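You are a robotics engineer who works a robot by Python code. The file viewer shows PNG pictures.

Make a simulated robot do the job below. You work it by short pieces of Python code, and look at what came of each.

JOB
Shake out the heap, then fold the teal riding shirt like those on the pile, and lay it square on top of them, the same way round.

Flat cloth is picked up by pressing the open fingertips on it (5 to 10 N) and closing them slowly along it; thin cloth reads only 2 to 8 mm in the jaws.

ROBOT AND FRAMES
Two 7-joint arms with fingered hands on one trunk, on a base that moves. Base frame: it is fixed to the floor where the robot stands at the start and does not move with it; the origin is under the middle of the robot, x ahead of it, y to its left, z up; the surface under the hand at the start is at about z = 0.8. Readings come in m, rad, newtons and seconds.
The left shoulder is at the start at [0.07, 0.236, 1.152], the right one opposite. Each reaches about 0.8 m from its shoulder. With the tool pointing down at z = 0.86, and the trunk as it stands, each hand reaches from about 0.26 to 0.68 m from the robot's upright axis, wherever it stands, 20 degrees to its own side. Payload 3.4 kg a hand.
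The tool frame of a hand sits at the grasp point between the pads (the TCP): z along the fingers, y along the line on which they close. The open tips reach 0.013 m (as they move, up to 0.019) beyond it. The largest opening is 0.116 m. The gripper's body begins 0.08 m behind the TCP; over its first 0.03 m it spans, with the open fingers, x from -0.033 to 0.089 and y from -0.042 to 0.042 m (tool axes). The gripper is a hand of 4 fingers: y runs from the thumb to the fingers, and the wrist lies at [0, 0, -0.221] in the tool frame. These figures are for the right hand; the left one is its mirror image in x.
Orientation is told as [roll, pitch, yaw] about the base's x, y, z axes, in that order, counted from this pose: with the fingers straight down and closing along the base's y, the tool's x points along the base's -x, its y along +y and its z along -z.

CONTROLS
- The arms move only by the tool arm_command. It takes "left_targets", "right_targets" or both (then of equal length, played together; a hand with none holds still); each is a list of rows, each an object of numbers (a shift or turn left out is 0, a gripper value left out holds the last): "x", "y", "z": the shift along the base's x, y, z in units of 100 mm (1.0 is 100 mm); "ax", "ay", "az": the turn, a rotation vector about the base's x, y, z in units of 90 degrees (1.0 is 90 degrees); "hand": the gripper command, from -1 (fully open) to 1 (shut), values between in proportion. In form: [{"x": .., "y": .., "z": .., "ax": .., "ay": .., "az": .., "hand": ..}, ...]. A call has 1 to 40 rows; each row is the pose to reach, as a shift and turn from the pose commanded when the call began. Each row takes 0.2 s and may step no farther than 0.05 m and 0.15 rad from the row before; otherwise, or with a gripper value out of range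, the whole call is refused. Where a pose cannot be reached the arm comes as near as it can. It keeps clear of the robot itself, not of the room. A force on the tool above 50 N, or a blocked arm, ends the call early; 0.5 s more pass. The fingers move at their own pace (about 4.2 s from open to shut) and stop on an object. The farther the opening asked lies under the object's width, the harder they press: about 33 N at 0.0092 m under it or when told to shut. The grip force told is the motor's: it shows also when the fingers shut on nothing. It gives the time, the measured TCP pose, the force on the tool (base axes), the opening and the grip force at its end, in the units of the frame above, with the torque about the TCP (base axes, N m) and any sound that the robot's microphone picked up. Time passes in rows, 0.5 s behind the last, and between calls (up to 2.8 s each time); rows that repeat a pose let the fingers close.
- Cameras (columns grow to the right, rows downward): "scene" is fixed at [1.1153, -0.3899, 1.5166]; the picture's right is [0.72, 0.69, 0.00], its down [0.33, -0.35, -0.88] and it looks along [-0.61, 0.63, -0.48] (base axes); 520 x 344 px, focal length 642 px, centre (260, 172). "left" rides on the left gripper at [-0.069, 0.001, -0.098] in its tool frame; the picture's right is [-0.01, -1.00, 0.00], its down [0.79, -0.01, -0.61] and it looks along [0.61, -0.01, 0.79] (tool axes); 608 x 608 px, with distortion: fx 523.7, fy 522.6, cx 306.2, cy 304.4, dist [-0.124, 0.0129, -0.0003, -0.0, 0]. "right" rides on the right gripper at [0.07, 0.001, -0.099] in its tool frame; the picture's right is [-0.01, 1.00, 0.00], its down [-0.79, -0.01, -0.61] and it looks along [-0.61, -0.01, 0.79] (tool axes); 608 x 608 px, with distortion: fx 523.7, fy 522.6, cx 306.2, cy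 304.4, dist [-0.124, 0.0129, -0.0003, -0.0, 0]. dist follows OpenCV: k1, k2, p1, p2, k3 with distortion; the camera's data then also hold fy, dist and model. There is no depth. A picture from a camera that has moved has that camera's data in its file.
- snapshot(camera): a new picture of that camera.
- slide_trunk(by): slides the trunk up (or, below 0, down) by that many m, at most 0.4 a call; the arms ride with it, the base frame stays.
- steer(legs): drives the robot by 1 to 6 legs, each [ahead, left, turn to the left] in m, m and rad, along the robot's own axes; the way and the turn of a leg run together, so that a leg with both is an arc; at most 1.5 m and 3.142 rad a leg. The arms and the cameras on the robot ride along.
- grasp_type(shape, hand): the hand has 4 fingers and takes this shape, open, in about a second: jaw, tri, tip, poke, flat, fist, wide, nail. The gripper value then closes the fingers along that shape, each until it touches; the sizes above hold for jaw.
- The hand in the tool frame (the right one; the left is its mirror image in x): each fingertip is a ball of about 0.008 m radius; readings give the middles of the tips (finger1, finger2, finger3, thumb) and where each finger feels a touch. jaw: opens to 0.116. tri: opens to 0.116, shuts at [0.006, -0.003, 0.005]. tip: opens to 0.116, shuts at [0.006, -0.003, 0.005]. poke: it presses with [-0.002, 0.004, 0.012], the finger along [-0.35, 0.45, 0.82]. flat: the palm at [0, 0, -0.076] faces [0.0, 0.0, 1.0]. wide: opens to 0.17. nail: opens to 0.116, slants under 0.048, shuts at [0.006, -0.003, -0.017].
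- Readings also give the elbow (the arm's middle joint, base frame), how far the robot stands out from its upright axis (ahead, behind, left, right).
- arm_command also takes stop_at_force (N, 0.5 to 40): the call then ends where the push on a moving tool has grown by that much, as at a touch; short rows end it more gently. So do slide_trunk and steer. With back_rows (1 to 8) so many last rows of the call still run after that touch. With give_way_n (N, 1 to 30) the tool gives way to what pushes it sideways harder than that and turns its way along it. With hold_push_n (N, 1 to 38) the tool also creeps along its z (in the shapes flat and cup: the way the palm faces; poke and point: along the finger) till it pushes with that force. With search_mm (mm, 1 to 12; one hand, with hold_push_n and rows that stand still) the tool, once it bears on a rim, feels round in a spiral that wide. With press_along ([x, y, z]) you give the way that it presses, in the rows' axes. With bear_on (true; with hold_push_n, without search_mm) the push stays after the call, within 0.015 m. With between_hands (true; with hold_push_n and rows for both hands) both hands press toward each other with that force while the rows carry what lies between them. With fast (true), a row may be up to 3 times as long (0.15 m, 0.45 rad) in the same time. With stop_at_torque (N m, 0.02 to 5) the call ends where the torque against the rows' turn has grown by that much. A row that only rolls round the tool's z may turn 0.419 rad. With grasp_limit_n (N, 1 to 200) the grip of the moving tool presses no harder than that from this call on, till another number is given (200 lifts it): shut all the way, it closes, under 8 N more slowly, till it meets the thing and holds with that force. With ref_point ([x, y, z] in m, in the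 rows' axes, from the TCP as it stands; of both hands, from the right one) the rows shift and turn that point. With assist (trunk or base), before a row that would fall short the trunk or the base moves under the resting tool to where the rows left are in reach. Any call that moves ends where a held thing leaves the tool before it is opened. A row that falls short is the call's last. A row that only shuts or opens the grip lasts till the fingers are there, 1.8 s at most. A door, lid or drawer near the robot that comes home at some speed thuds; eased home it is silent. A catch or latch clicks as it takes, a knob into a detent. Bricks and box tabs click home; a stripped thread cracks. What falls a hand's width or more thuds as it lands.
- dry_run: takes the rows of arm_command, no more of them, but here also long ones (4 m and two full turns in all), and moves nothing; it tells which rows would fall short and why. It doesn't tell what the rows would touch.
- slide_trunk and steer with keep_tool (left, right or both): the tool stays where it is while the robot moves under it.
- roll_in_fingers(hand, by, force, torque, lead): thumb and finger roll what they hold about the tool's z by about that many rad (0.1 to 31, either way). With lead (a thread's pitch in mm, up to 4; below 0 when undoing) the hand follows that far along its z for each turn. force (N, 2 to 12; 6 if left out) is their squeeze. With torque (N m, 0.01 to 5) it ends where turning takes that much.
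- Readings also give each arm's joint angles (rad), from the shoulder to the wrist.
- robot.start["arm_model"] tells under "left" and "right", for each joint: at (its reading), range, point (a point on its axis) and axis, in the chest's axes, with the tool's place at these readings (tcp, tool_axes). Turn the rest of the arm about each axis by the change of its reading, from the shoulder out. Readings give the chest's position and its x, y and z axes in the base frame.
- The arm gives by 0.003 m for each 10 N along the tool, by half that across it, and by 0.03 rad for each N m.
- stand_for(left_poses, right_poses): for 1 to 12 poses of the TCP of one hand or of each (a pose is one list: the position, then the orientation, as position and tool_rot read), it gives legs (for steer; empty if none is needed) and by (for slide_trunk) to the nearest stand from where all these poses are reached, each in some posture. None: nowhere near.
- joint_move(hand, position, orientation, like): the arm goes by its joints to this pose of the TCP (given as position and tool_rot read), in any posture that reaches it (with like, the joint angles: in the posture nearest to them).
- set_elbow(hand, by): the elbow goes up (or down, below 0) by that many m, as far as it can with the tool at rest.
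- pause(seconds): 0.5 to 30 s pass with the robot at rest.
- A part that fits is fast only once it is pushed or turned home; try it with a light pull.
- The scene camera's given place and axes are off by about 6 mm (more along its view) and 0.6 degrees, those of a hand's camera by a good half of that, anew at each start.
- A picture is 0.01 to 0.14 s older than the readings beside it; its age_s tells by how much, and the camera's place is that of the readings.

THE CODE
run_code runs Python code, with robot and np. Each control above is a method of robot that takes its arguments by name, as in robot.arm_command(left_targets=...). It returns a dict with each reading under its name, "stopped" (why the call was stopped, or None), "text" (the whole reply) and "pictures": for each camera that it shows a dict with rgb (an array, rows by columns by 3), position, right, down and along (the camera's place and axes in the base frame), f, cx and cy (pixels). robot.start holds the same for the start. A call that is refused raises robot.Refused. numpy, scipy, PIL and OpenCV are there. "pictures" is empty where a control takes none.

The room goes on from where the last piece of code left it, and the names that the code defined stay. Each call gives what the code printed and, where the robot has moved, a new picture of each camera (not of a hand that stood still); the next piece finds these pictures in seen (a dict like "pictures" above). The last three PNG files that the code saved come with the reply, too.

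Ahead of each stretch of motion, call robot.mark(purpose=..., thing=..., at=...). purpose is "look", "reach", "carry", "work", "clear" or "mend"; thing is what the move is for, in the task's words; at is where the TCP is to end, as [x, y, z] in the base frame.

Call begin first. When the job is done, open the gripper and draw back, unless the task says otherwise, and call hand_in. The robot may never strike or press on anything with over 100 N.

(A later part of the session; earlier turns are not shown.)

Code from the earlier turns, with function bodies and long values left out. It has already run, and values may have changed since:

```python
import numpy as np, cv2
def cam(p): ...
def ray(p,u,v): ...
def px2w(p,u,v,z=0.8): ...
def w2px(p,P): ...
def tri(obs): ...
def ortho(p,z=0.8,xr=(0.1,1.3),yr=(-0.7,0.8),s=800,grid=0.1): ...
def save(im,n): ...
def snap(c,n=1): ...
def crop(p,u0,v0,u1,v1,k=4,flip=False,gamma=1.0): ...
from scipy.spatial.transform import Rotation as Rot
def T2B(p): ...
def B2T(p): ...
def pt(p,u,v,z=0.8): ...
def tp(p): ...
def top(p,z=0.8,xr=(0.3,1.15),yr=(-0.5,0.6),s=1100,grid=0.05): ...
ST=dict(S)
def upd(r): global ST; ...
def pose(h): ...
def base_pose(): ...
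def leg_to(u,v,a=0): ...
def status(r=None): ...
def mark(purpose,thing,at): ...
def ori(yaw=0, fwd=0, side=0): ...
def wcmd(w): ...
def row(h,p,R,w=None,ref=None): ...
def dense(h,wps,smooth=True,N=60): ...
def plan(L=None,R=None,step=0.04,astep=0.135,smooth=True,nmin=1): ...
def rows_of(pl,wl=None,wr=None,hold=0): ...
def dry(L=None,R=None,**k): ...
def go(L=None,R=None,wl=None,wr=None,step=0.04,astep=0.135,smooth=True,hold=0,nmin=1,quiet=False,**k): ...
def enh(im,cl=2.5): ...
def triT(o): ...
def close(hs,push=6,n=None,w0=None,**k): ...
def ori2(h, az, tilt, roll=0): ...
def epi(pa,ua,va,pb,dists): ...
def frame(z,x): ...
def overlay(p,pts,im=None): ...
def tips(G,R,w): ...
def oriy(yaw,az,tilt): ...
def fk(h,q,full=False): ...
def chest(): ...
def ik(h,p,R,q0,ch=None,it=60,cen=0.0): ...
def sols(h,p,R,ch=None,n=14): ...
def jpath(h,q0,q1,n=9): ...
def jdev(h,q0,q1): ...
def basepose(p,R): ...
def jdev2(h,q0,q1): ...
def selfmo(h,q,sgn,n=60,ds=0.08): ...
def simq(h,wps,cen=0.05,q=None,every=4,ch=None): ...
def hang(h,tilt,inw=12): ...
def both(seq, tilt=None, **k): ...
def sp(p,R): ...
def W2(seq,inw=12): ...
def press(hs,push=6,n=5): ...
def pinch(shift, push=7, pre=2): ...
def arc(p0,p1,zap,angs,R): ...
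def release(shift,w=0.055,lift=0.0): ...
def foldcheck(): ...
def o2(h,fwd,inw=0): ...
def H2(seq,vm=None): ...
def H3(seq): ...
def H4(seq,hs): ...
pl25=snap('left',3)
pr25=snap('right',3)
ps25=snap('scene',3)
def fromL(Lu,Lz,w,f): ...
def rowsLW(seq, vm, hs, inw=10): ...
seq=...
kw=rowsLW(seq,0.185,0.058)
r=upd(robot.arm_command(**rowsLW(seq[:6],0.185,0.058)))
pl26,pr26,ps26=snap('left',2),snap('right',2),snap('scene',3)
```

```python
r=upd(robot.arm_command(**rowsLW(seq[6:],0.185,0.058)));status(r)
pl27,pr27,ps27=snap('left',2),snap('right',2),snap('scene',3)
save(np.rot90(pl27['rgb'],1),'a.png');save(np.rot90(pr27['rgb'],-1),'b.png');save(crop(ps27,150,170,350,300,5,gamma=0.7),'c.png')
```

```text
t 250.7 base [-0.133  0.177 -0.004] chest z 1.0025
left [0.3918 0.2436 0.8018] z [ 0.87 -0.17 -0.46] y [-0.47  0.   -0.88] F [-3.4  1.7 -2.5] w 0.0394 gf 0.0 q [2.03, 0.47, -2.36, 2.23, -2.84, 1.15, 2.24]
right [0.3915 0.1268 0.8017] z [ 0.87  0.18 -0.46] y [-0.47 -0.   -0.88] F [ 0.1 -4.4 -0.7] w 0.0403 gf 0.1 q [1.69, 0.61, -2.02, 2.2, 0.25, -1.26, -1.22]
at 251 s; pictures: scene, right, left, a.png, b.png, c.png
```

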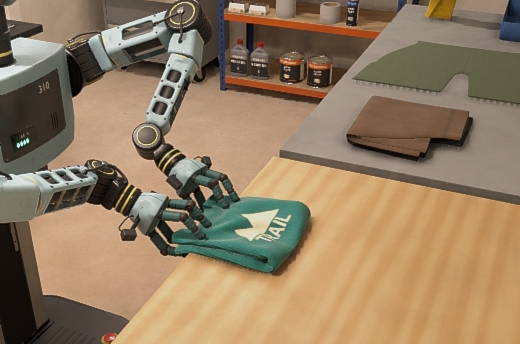

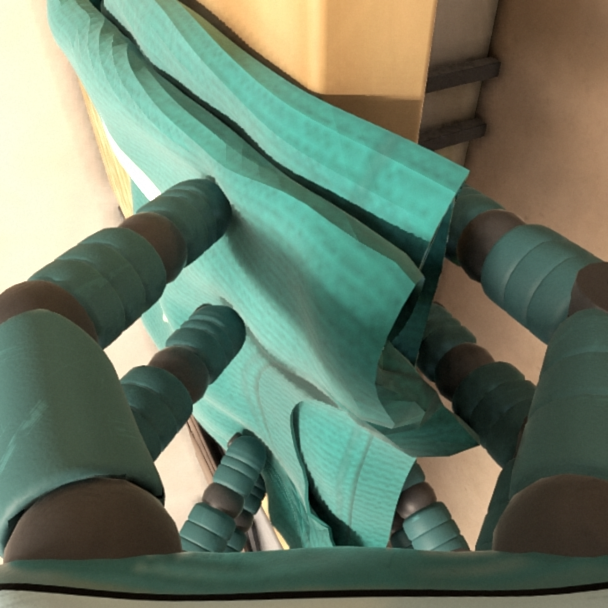

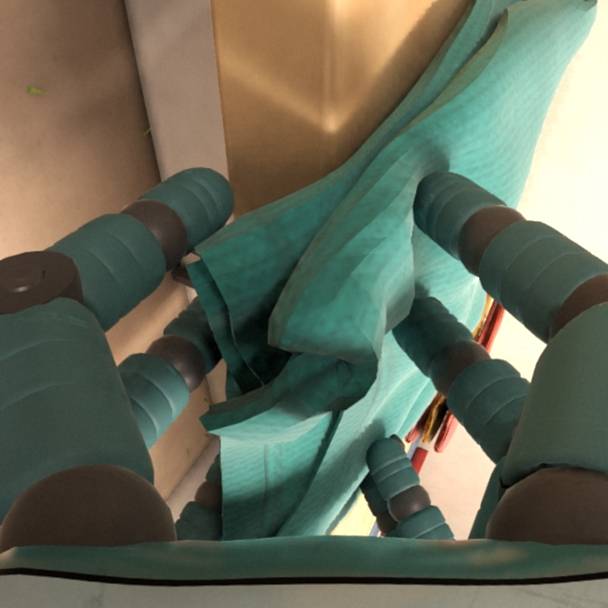

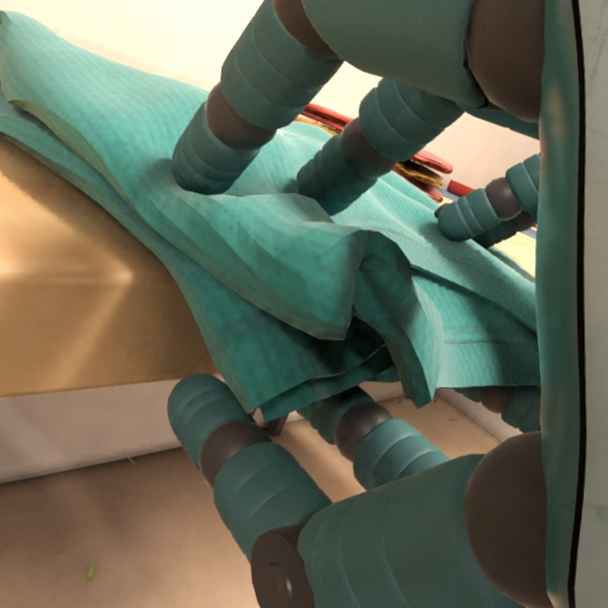

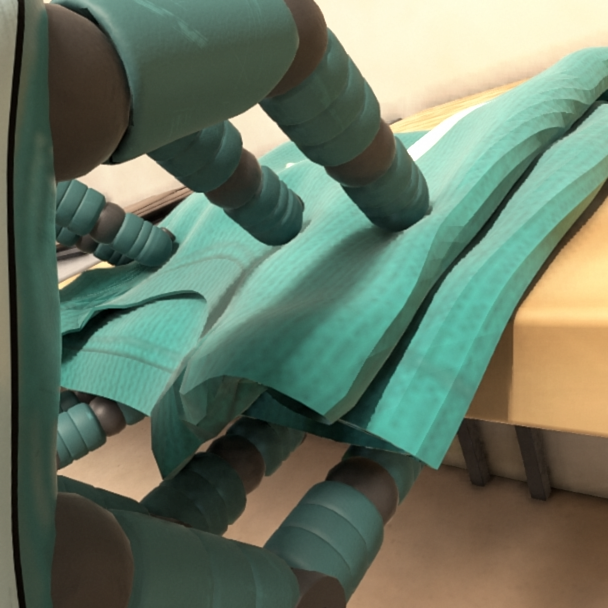

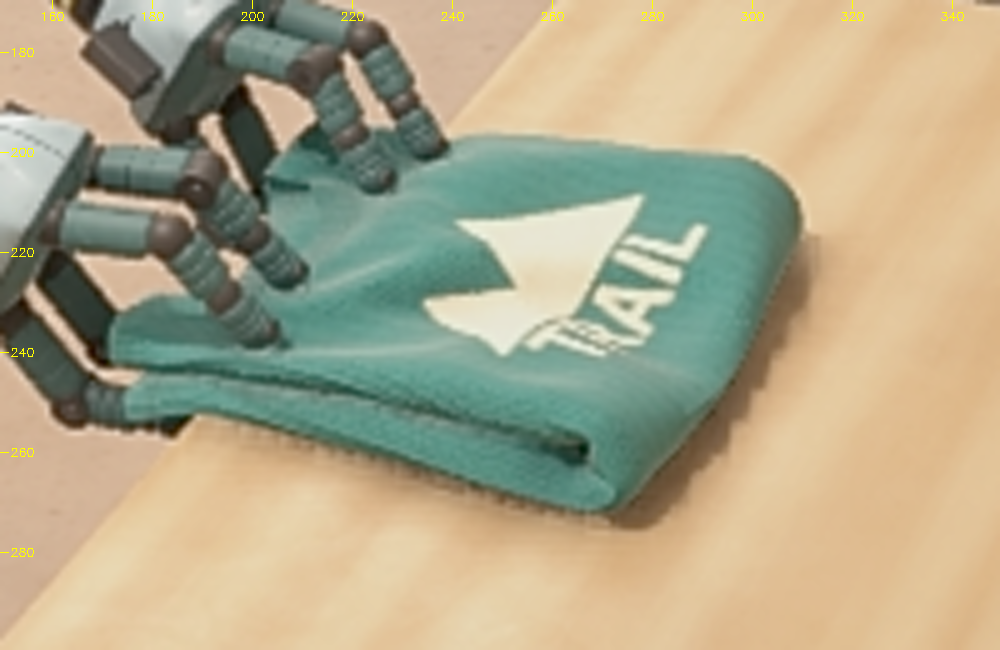

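```python
s2=[(0.383,0.784,0.035,62),(0.384,0.793,0.030,62),(0.384,0.802,0.025,62),(0.385,0.809,0.02,62),(0.386,0.814,0.015,62),(0.387,0.818,0.01,62),(0.388,0.821,0.005,62),(0.388,0.823,0.0,62),(0.388,0.823,0.0,62)]
r=upd(robot.arm_command(**rowsLW(s2,0.185,0.058)));status(r)
pl28,pr28,ps28=snap('left',2),snap('right',2),snap('scene',3)
save(np.rot90(pl28['rgb'],1),'a.png');save(np.rot90(pr28['rgb'],-1),'b.png');save(crop(ps28,150,170,350,300,5,gamma=0.7),'c.png')
print([l for l in r['text'].split('\n') if 'touch' in l or 'fingertips' in l])
```

```text
t 253.0 base [-0.133  0.177 -0.004] chest z 1.0024
left [0.387  0.2423 0.8325] z [ 0.87 -0.17 -0.46] y [-0.47  0.   -0.88] F [-3.3  2.5 -2.4] w 0.0176 gf 33.3 q [2.12, 0.49, -2.33, 2.28, -2.74, 1.14, 2.2]
right [0.3879 0.127  0.8321] z [ 0.87  0.17 -0.46] y [-0.47  0.   -0.88] F [-0.1 -4.2 -0.6] w 0.0176 gf 33.2 q [1.75, 0.62, -1.97, 2.24, 0.35, -1.29, -1.26]
['left_fingertips: [[-0.0194, 0.006, 0.0001], [0.0188, 0.0078, 0.0014], [0.0191, -0.0109, 0.0018], [-0.0183, -0.0125, 0.0022]]', 'right_fingertips: [[0.0192, 0.0059, -0.0002], [-0.0195, 0.0092, 0.0016], [-0.0185, -0.0105, 0.0018], [0.0182, -0.0119, 0.0021]]']
at 255 s; pictures: scene, right, left, a.png, b.png, c.png
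```

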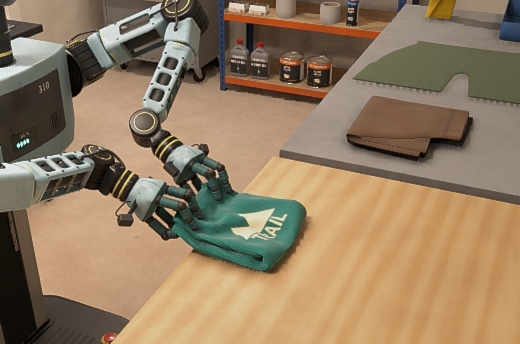

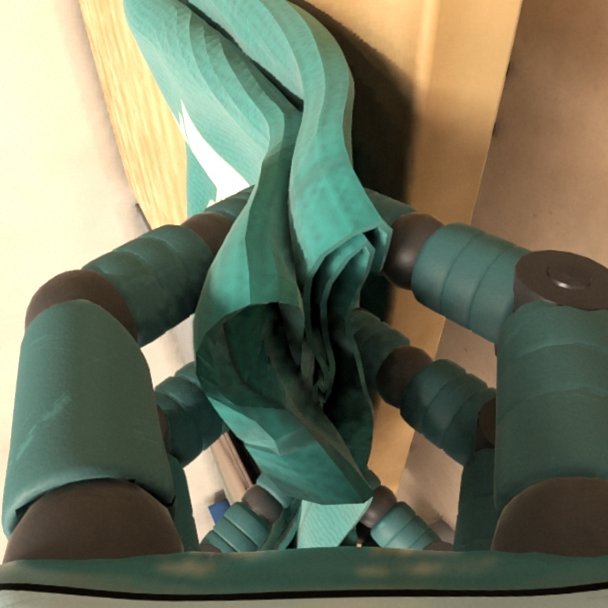

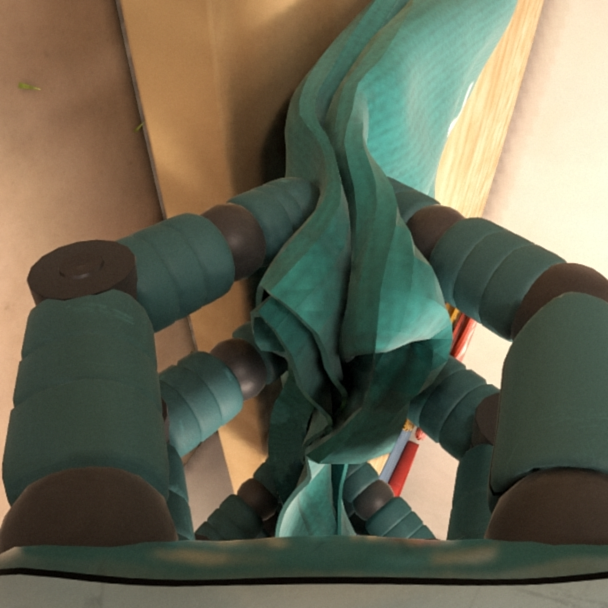

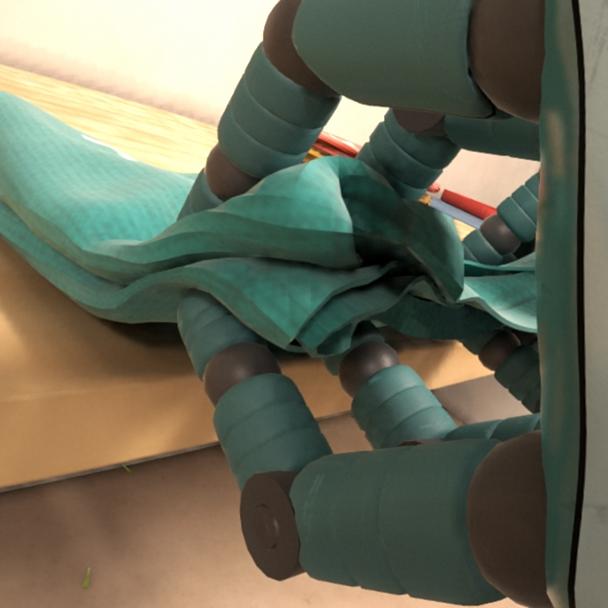

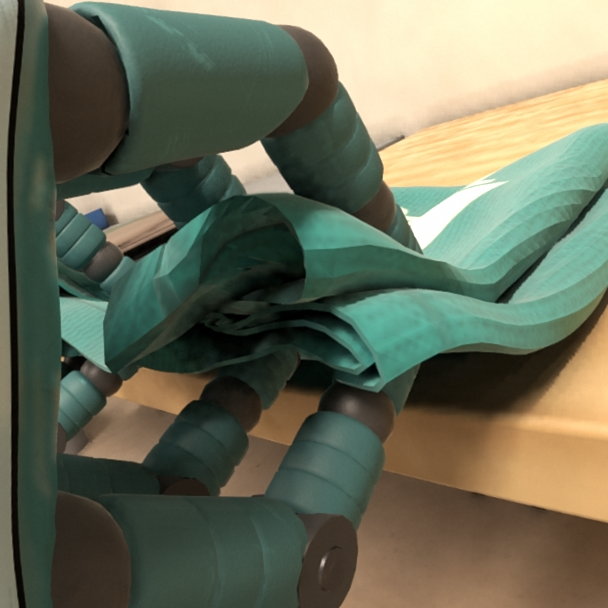

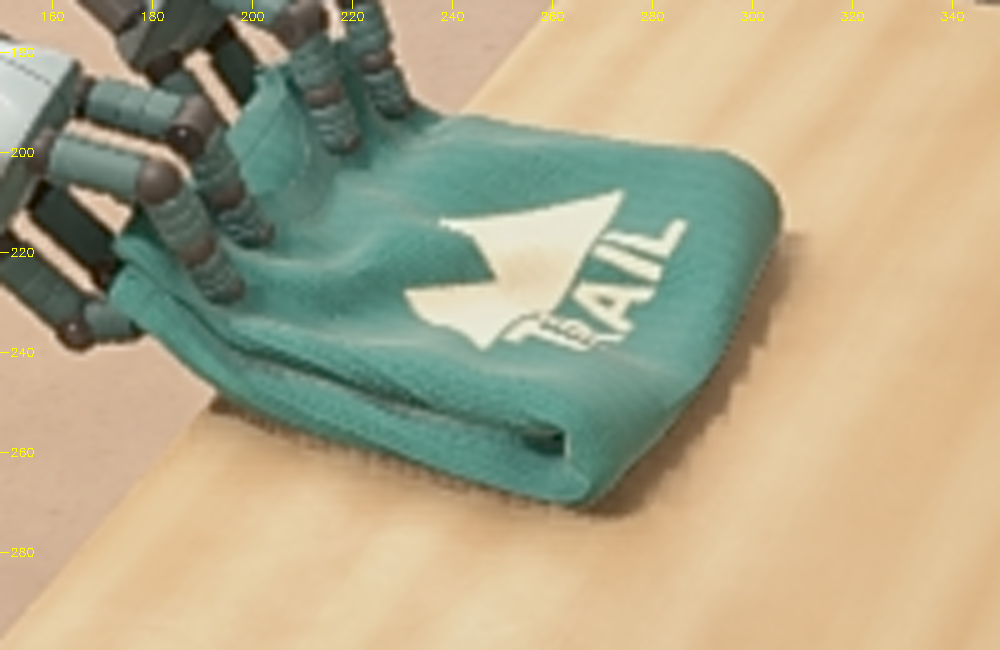

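```python
for q,z in[((265,270),0.803),((267,268),0.81),((306,212),0.815),((303,207),0.825),((200,249),0.803),((235,262),0.803),((295,200),0.835),((250,193),0.83)]: print(q,z,np.round(pt(ps28,*q,z),4))
print('hem R',triT([(ps28,171.5,228),(pr28,390,228)]))
seqL=[(0.40,0.185,0.88,55,10),(0.44,0.185,0.96,48,10),(0.48,0.185,1.03,42,10),(0.49,0.185,1.08,40,10)]
dry(**H4(seqL,0.0577))
for h,k in(('left','L'),('right','R')): print(simq(h,H4(seqL,0.0577)[k]))
```

```text
(265, 270) 0.803 [0.5514 0.0942 0.803 ]
(267, 268) 0.81 [0.556  0.0926 0.81  ]
(306, 212) 0.815 [0.5615 0.2885 0.815 ]
(303, 207) 0.825 [0.5545 0.289  0.825 ]
(200, 249) 0.803 [0.4138 0.1062 0.803 ]
(235, 262) 0.803 [0.4917 0.0949 0.803 ]
(295, 200) 0.835 [0.5356 0.2928 0.835 ]
(250, 193) 0.83 [0.4367 0.2906 0.83  ]
hem R (array([0.3597, 0.0943, 0.8367]), array([0.0062, 0.0062]))
7 rows: every row is in reach
left fingertips at the last pose, as now bent (base frame): [[0.361, 0.419, 1.073], [0.37, 0.382, 1.077], [0.384, 0.387, 1.088], [0.376, 0.423, 1.084]]
right fingertips at the last pose, as now bent (base frame): [[0.416, 0.276, 1.074], [0.397, 0.309, 1.076], [0.411, 0.315, 1.088], [0.429, 0.283, 1.084]]
left [0.4  0.24 0.87] [ 2.19  0.59 -2.21  2.23 -2.46  1.01  1.95] 0.0
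left [0.47 0.24 1.01] [ 2.19  0.56 -1.84  1.67 -1.67  1.08  1.13] 0.0
left [0.49 0.24 1.08] [ 2.19  0.42 -1.7   1.29 -1.48  1.26  0.86] 0.0
[ 2.19017567  0.41632313 -1.69819462  1.29307191 -1.48097042  1.2632995
  0.85692697]
right [0.4  0.13 0.87] [ 1.82  0.65 -1.85  2.19  0.64 -1.23 -1.42] 0.0
right [0.47 0.13 1.01] [ 1.98  0.51 -1.58  1.63  1.32 -1.25 -2.01] 0.0
right [0.49 0.13 1.08] [ 2.06  0.35 -1.49  1.25  1.49 -1.38 -2.26] 0.0
[ 2.05625832  0.35008201 -1.49066801  1.24739911  1.48925989 -1.37868227
 -2.26169612]
at 257 s; pictures: scene
```

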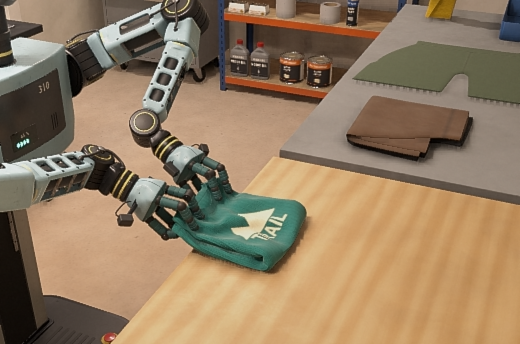

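```python
mark('carry','folded teal riding shirt, to the pile',[0.49,0.185,1.08])
r=go(**H4(seqL,0.0577),step=0.03)
pl29,pr29,ps29=snap('left',2),snap('right',2),snap('scene',3)
save(crop(ps29,150,20,380,280,4,gamma=0.7),'c.png')
```

```text
t 259.2 base [-0.133  0.177 -0.004] chest z 1.0017
left [0.4905 0.2428 1.0796] z [ 0.63 -0.18 -0.75] y [-0.77 -0.   -0.64] F [-2.4  1.2 -1.6] w 0.0173 gf 33.2 q [2.34, 0.39, -1.91, 1.3, -1.3, 1.14, 0.84]
right [0.4904 0.1275 1.0798] z [ 0.63  0.18 -0.75] y [-0.77  0.   -0.64] F [ 0.3 -1.8 -0.8] w 0.0173 gf 32.4 q [2.12, 0.37, -1.57, 1.27, 1.56, -1.33, -2.25]
at 261 s; pictures: scene, right, left, c.png
```

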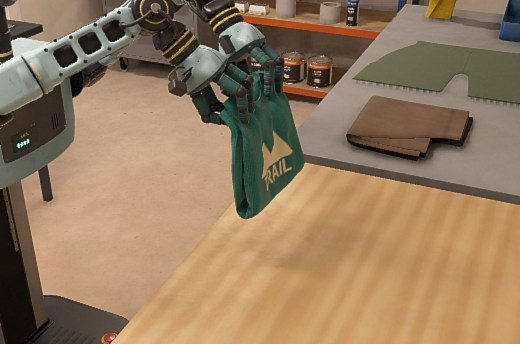

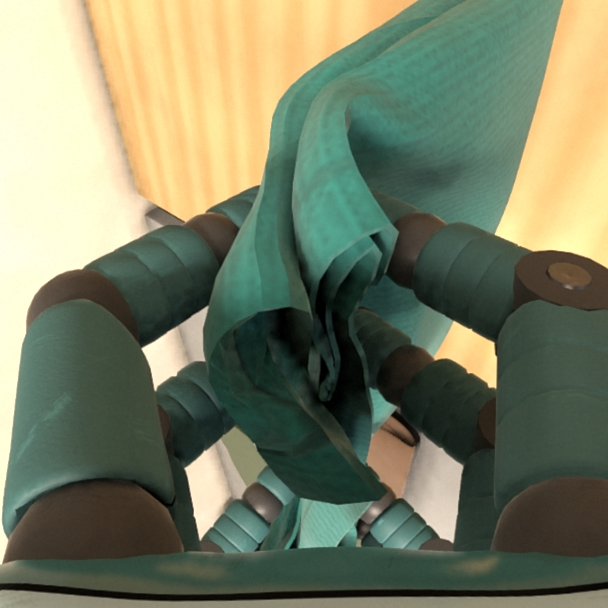

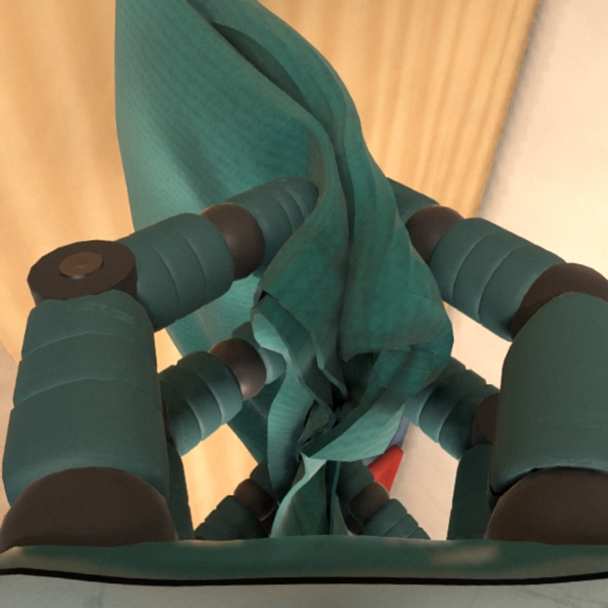

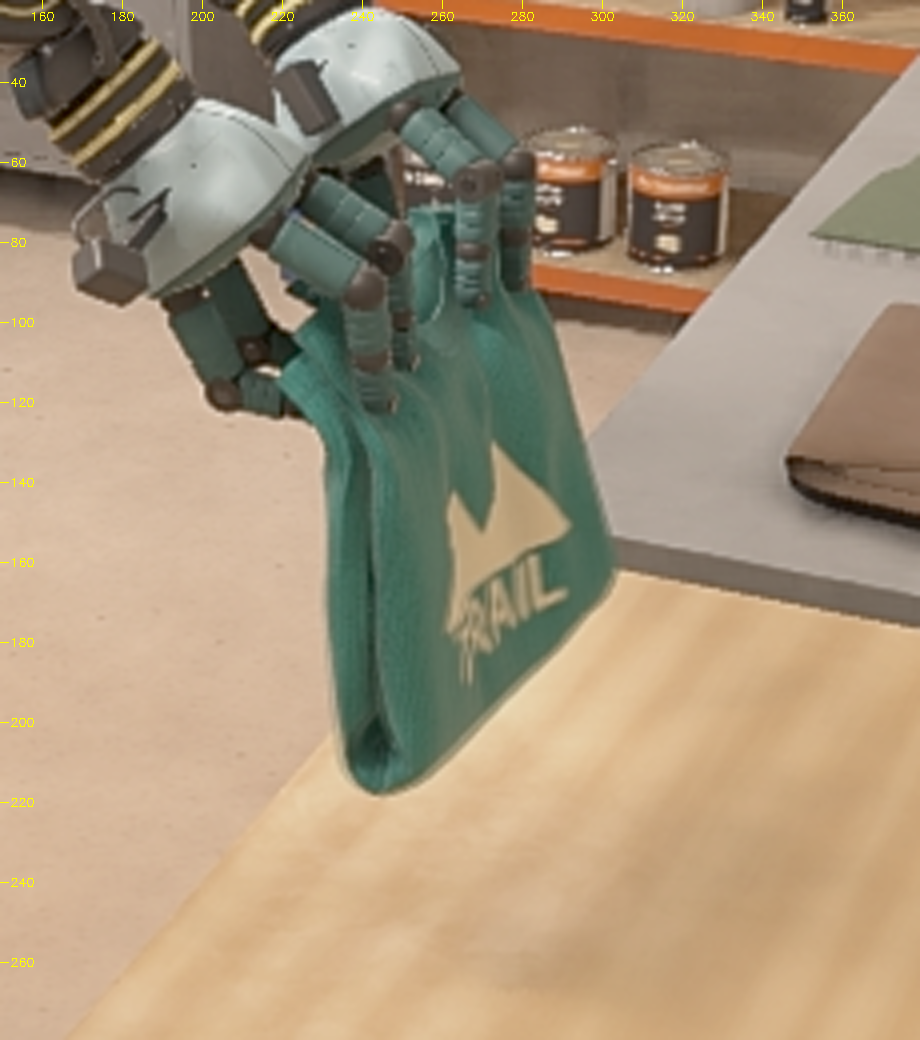

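```python
def onv(p,px,py,v):
    a=pt(p,px,py,0.8);b=pt(p,px,py,1.0);t=(v-a[1])/(b[1]-a[1]);return a+(b-a)*t
print('bottom R',np.round(onv(ps29,245,218,0.093),3),np.round(onv(ps29,236,208,0.093),3),'bottom L',np.round(onv(ps29,303.5,164,0.283),3))
mark('carry','folded teal riding shirt, to the pile',[0.823,-0.232,1.08])
lg=leg_to(0.20,-0.24,0.0);print(lg)
r=upd(robot.steer(legs=[lg]));status(r)
pl30,pr30,ps30=snap('left',2),snap('right',2),snap('scene',2)
```

```text
bottom R [0.514 0.093 0.906] [0.497 0.093 0.922] bottom L [0.554 0.283 0.927]
[0.3338938139909071, -0.41628135601082533, 0.003519142918809226]
t 264.2 base [ 0.208 -0.235  0.009] chest z 1.0017
left [ 0.8289 -0.1656  1.0803] z [ 0.64 -0.18 -0.75] y [-0.76 -0.01 -0.65] F [-2.2  1.  -1.7] w 0.0173 gf 32.9 q [2.34, 0.39, -1.91, 1.31, -1.3, 1.14, 0.85]
right [ 0.8286 -0.2809  1.0808] z [ 0.64  0.18 -0.75] y [-0.76  0.   -0.65] F [ 0.2 -2.4 -0.9] w 0.017 gf 33.3 q [2.12, 0.37, -1.57, 1.27, 1.56, -1.33, -2.25]
at 265 s; pictures: scene, right, left
```

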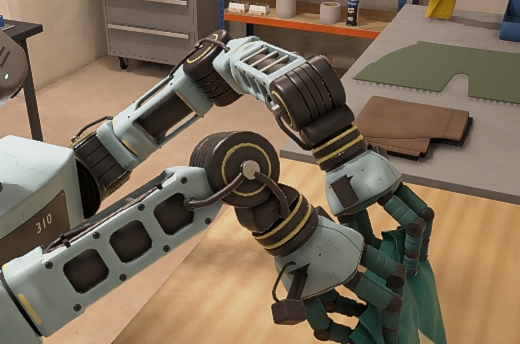

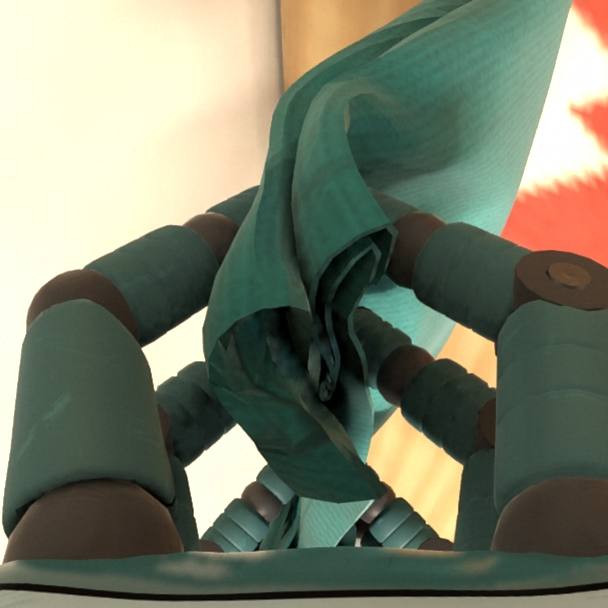

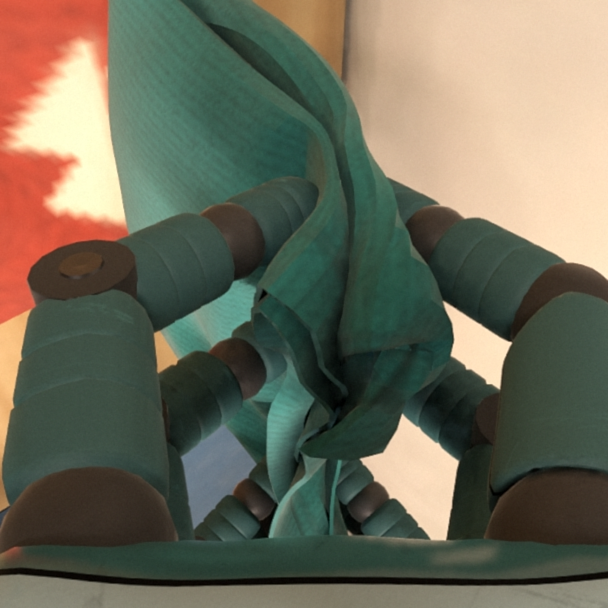

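```python
save(top(pl30,0.852,(0.65,1.0),(-0.42,-0.05),2000),'a.png');save(top(pr30,0.852,(0.65,1.0),(-0.42,-0.05),2000),'b.png')
print('pile right side (left cam)',[np.round(pt(pl30,*q,0.848),4) for q in[(2,323),(28,312)]])
print('pile left side (right cam)',[np.round(pt(pr30,*q,0.848),4) for q in[(497,342),(462,326)]])
print('peak',triT([(pl30,8,147),(pr30,607,150)]))
for z in(0.91,0.92,0.93):
    print(z,'L',[np.round(pt(pl30,*q,z),3) for q in[(108,5),(110,120),(124,205),(178,358)]],'R',[np.round(pt(pr30,*q,z),3) for q in[(573,3),(540,130),(505,230),(440,350)]])
print('notch',triT([(pl30,77,160),(pr30,570,108)]))
```

```text
pile right side (left cam) [array([ 0.7617, -0.3399,  0.848 ]), array([ 0.7798, -0.3416,  0.848 ])]
pile left side (right cam) [array([ 0.8246, -0.0373,  0.848 ]), array([ 0.8562, -0.0336,  0.848 ])]
peak (array([ 0.8085, -0.2237,  0.8527]), array([0.0017, 0.0017]))
0.91 L [array([ 0.863, -0.15 ,  0.91 ]), array([ 0.851, -0.2  ,  0.91 ]), array([ 0.847, -0.249,  0.91 ]), array([ 0.854, -0.391,  0.91 ])] R [array([ 0.833, -0.306,  0.91 ]), array([ 0.831, -0.25 ,  0.91 ]), array([ 0.833, -0.189,  0.91 ]), array([ 0.849, -0.069,  0.91 ])]
0.92 L [array([ 0.859, -0.147,  0.92 ]), array([ 0.848, -0.195,  0.92 ]), array([ 0.844, -0.242,  0.92 ]), array([ 0.85 , -0.378,  0.92 ])] R [array([ 0.831, -0.309,  0.92 ]), array([ 0.829, -0.255,  0.92 ]), array([ 0.83 , -0.197,  0.92 ]), array([ 0.846, -0.082,  0.92 ])]
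0.93 L [array([ 0.855, -0.144,  0.93 ]), array([ 0.845, -0.19 ,  0.93 ]), array([ 0.841, -0.234,  0.93 ]), array([ 0.847, -0.364,  0.93 ])] R [array([ 0.828, -0.311,  0.93 ]), array([ 0.827, -0.26 ,  0.93 ]), array([ 0.828, -0.204,  0.93 ]), array([ 0.842, -0.095,  0.93 ])]
notch (array([ 0.837 , -0.2418,  0.8605]), array([0.0052, 0.0052]))
at 265 s; pictures: a.png, b.png
```

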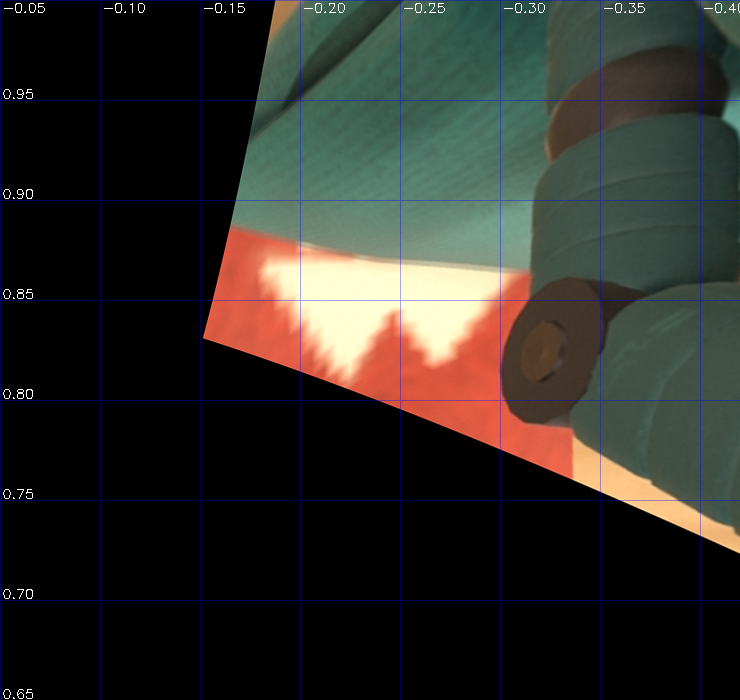

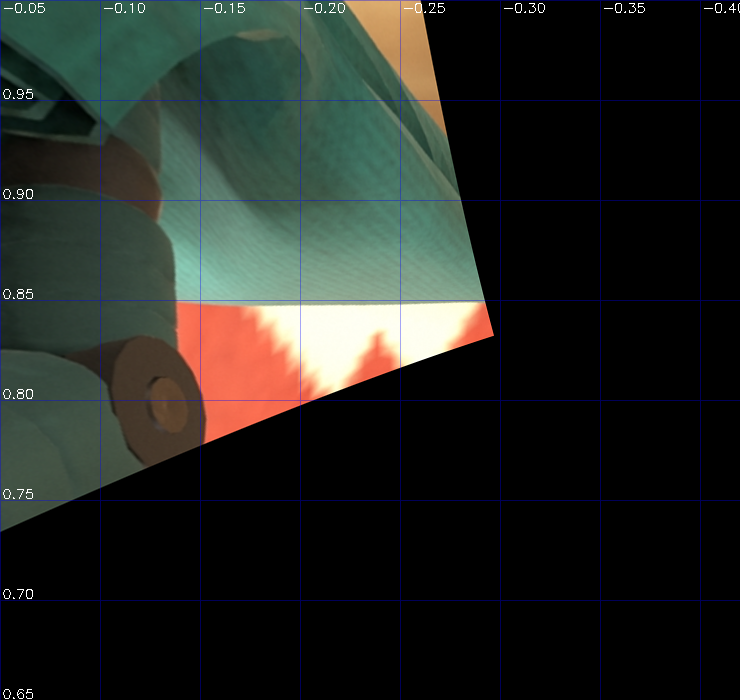

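```python
vm=-0.237
seqA=[(0.875,vm,1.062,42,10),(0.892,vm,1.035,44,10),(0.886,vm,1.024,45,10),(0.86,vm,1.016,46,10),(0.83,vm,0.999,47,10)]
seqB=[(0.80,vm,0.976,49,10),(0.765,vm,0.94,51,10),(0.742,vm,0.907,53,10),(0.732,vm,0.888,54,10)]
r=dry(**H4(seqA+seqB,0.0577),step=0.02)
if 'every row is in reach' in r['text']:
    mark('carry','folded teal riding shirt, onto the pile',[0.732,vm,0.888])
    r=go(**H4(seqA,0.0577),step=0.016)
    pl31,pr31,ps31=snap('left',2),snap('right',2),snap('scene',2)
    save(top(pl31,0.852,(0.65,1.0),(-0.42,-0.05),2000),'a.png');save(top(pr31,0.852,(0.65,1.0),(-0.42,-0.05),2000),'b.png')
```

```text
16 rows: every row is in reach
left fingertips at the last pose, as now bent (base frame): [[0.74, 0.111, 0.88], [0.749, 0.075, 0.883], [0.76, 0.078, 0.896], [0.753, 0.115, 0.894]]
right fingertips at the last pose, as now bent (base frame): [[0.795, -0.031, 0.88], [0.777, 0.002, 0.881], [0.788, 0.006, 0.896], [0.807, -0.025, 0.894]]
t 267.5 base [ 0.209 -0.235  0.009] chest z 1.0011
left [ 0.8304 -0.1799  0.9987] z [ 0.72 -0.17 -0.67] y [-0.68 -0.   -0.73] F [-2.9  0.7 -1.3] w 0.0173 gf 33.0 q [2.33, 0.43, -2.07, 1.61, -1.58, 0.88, 1.18]
right [ 0.8305 -0.2959  0.9982] z [ 0.72  0.17 -0.67] y [-0.68 -0.   -0.73] F [ 0.4 -2.6 -0.8] w 0.017 gf 32.6 q [2.03, 0.54, -1.69, 1.63, 1.31, -1.14, -2.02]
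at 268 s; pictures: scene, right, left, a.png, b.png
```

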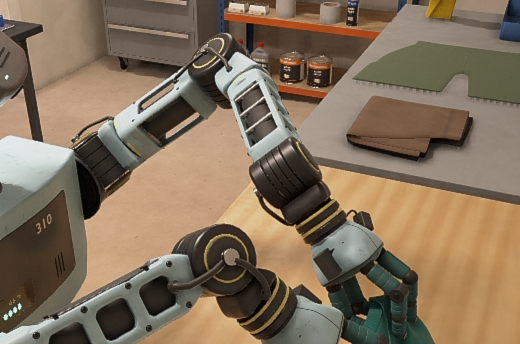

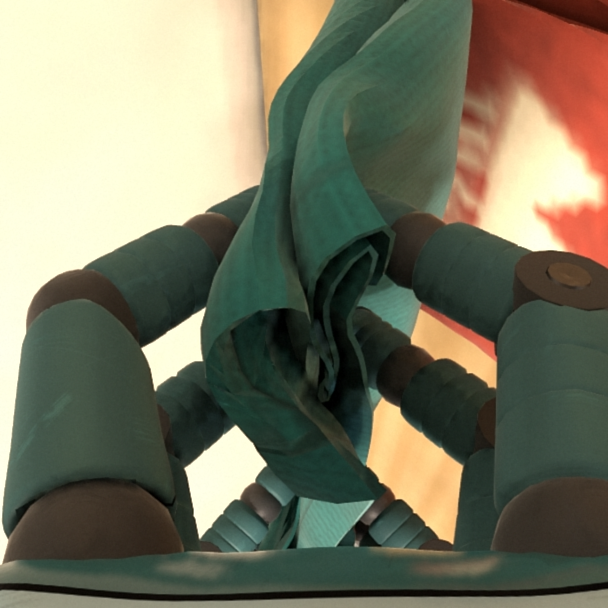

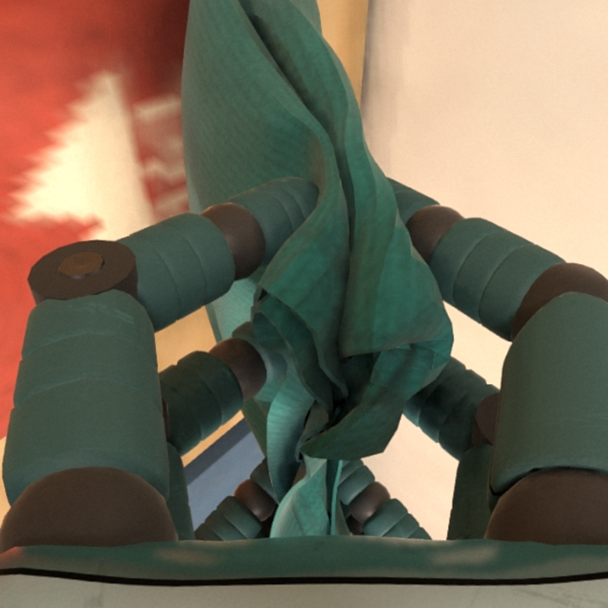

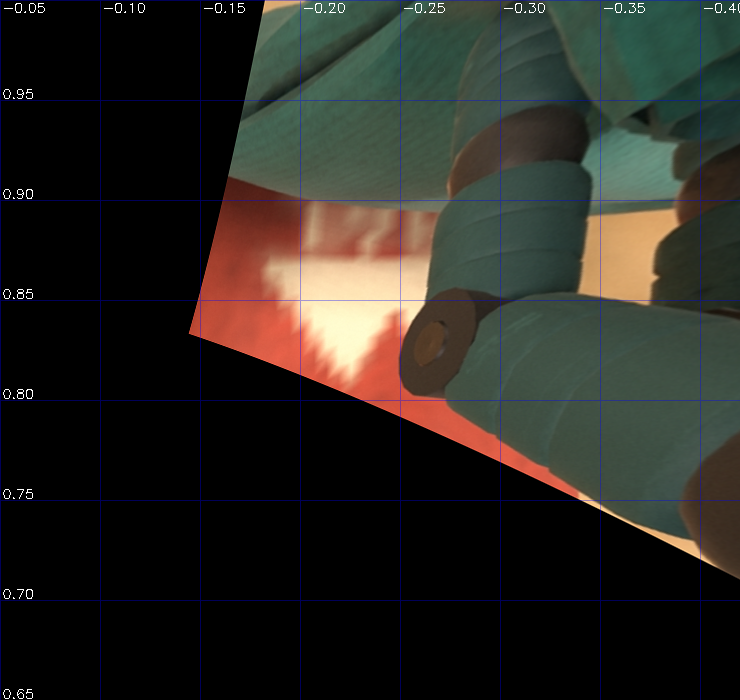

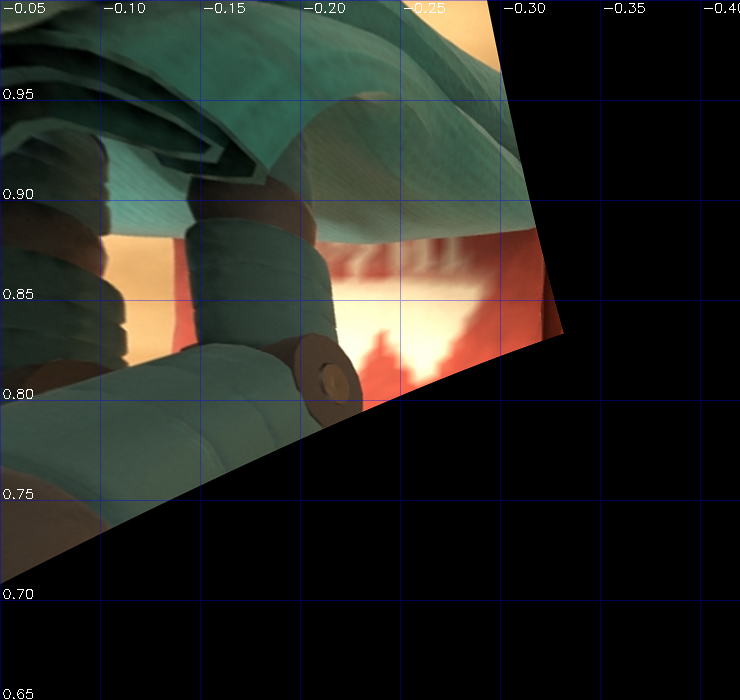

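```python
vm=-0.236
seqB=[(0.80,vm,0.976,49,10),(0.765,vm,0.94,51,10),(0.742,vm,0.908,53,10),(0.733,vm,0.892,54,10)]
r=go(**H4(seqB,0.0577),step=0.016)
pl32,pr32,ps32=snap('left',2),snap('right',2),snap('scene',2)
save(np.rot90(pl32['rgb'],1),'a.png');save(np.rot90(pr32['rgb'],-1),'b.png')
```

```text
t 270.3 base [ 0.209 -0.235  0.009] chest z 1.0018
left [ 0.7332 -0.1781  0.8918] z [ 0.8  -0.17 -0.58] y [-0.59  0.01 -0.81] F [-2.8  1.9 -1.1] w 0.0173 gf 33.0 q [2.31, 0.54, -2.21, 2.21, -2.28, 0.96, 1.91]
right [ 0.7331 -0.2932  0.8918] z [ 0.8   0.17 -0.58] y [-0.59  0.   -0.81] F [ 0.1 -3.8 -0.5] w 0.017 gf 32.4 q [1.93, 0.7, -1.85, 2.22, 0.78, -1.2, -1.47]
at 270 s; pictures: scene, right, left, a.png, b.png
```

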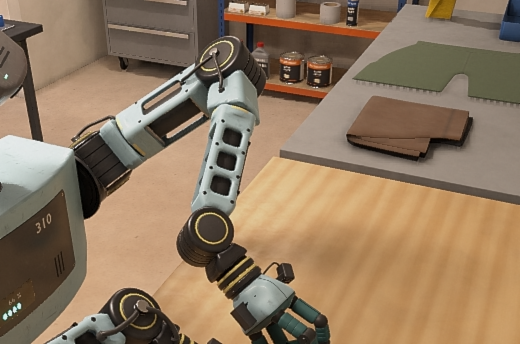

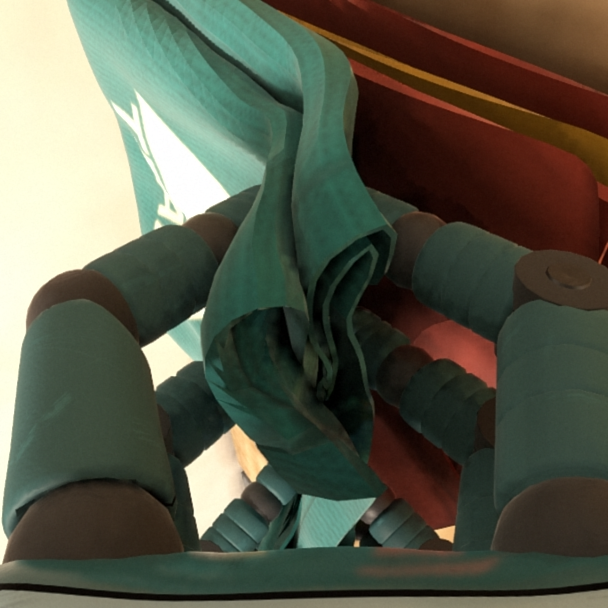

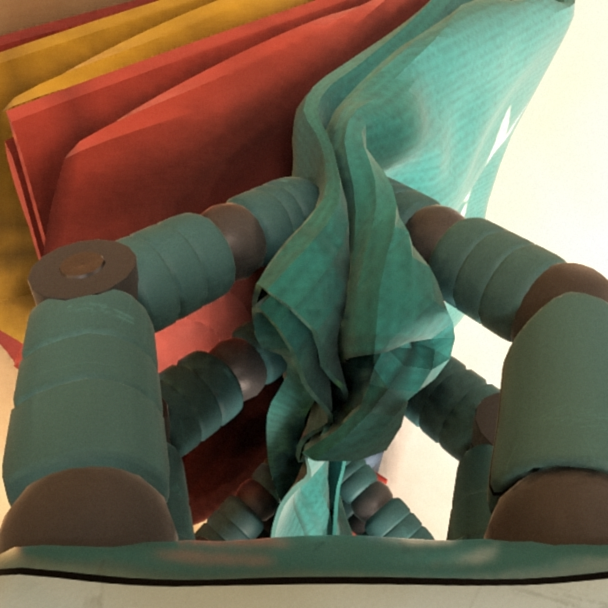

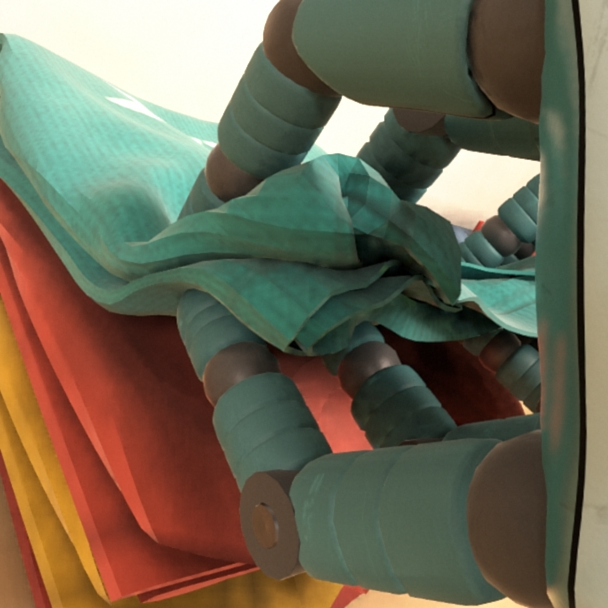

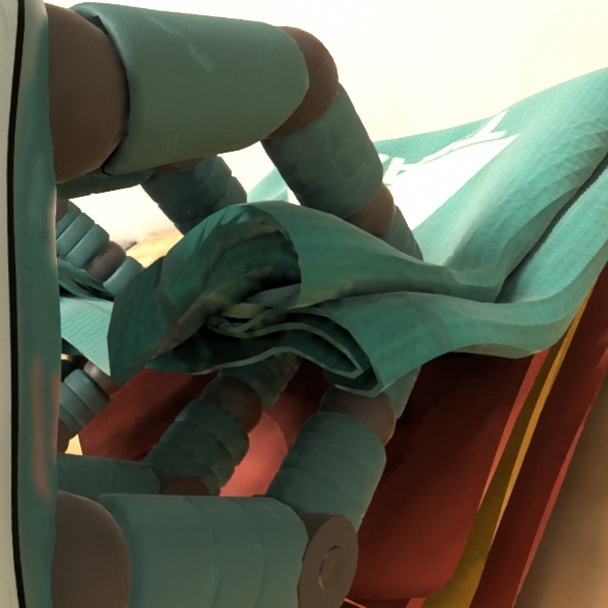

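```python
print('pile hem NL',np.round(pt(pl32,8,112,0.838),4),'shoulder NL',np.round(pt(pl32,67,155,0.85),4))
print('pile shoulder NR',np.round(pt(pr32,592,180,0.85),4),np.round(pt(pr32,598,250,0.85),4))
print('red side L',[np.round(pt(pl32,*q,0.85),4) for q in[(200,85),(380,5)]],'red side R',[np.round(pt(pr32,*q,0.85),4) for q in[(355,78),(500,130)]])
print('teal side L',[np.round(pt(pl32,*q,0.86),4) for q in[(310,90),(360,55),(425,3)]],'teal side R',[np.round(pt(pr32,*q,0.86),4) for q in[(352,68),(320,35),(265,5)]])
for v in(-0.135,-0.145):print('far L',np.round(onv(pl32,573,3,v),3),np.round(onv(pr32,200,362,v),3),np.round(onv(pr32,167,330,v),3))
print('tri far L',triT([(pl32,573,3),(pr32,170,333)]))
print('far R',np.round(onv(pl32,462,316,-0.33),3))
for z in(0.88,0.89):print(z,[np.round(pt(pl32,*q,z),3) for q in[(560,50),(520,130),(485,215)]],[np.round(pt(pr32,*q,z),3) for q in[(72,10),(110,100),(138,220)]])
print('hemR',np.round(onv(pr32,390,228,-0.327),3),'hemL',np.round(onv(pl32,258,288,-0.147),3))
save(crop(pl32,380,0,608,340,3),'a.png');save(crop(pr32,40,0,300,400,3),'b.png')
```

```text
pile hem NL [ 0.7067 -0.1386  0.838 ] shoulder NL [ 0.71   -0.1462  0.85  ]
pile shoulder NR [ 0.6977 -0.325   0.85  ] [ 0.6909 -0.3123  0.85  ]
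red side L [array([ 0.7478, -0.1462,  0.85  ]), array([ 0.8326, -0.1482,  0.85  ])] red side R [array([ 0.7669, -0.3196,  0.85  ]), array([ 0.7201, -0.3251,  0.85  ])]
teal side L [array([ 0.7786, -0.1564,  0.86  ]), array([ 0.8044, -0.1546,  0.86  ]), array([ 0.8467, -0.1486,  0.86  ])] teal side R [array([ 0.7568, -0.3281,  0.86  ]), array([ 0.7694, -0.3324,  0.86  ]), array([ 0.7941, -0.3339,  0.86  ])]
far L [ 0.836 -0.135  0.91 ] [ 0.847 -0.135  0.886] [ 0.881 -0.135  0.891]
far L [ 0.876 -0.145  0.903] [ 0.839 -0.145  0.888] [ 0.872 -0.145  0.893]
tri far L (array([ 0.8703, -0.144 ,  0.8982]), array([0.006, 0.006]))
far R [ 0.891 -0.33   0.895]
0.88 [array([ 1.009, -0.206,  0.88 ]), array([ 0.963, -0.241,  0.88 ]), array([ 0.938, -0.289,  0.88 ])] [array([ 0.93 , -0.307,  0.88 ]), array([ 0.904, -0.272,  0.88 ]), array([ 0.915, -0.194,  0.88 ])]
0.89 [array([ 0.953, -0.187,  0.89 ]), array([ 0.914, -0.217,  0.89 ]), array([ 0.893, -0.257,  0.89 ])] [array([ 0.886, -0.319,  0.89 ]), array([ 0.864, -0.289,  0.89 ]), array([ 0.874, -0.224,  0.89 ])]
hemR [ 0.708 -0.327  0.893] hemL [ 0.705 -0.147  0.904]
at 270 s; pictures: a.png, b.png
```

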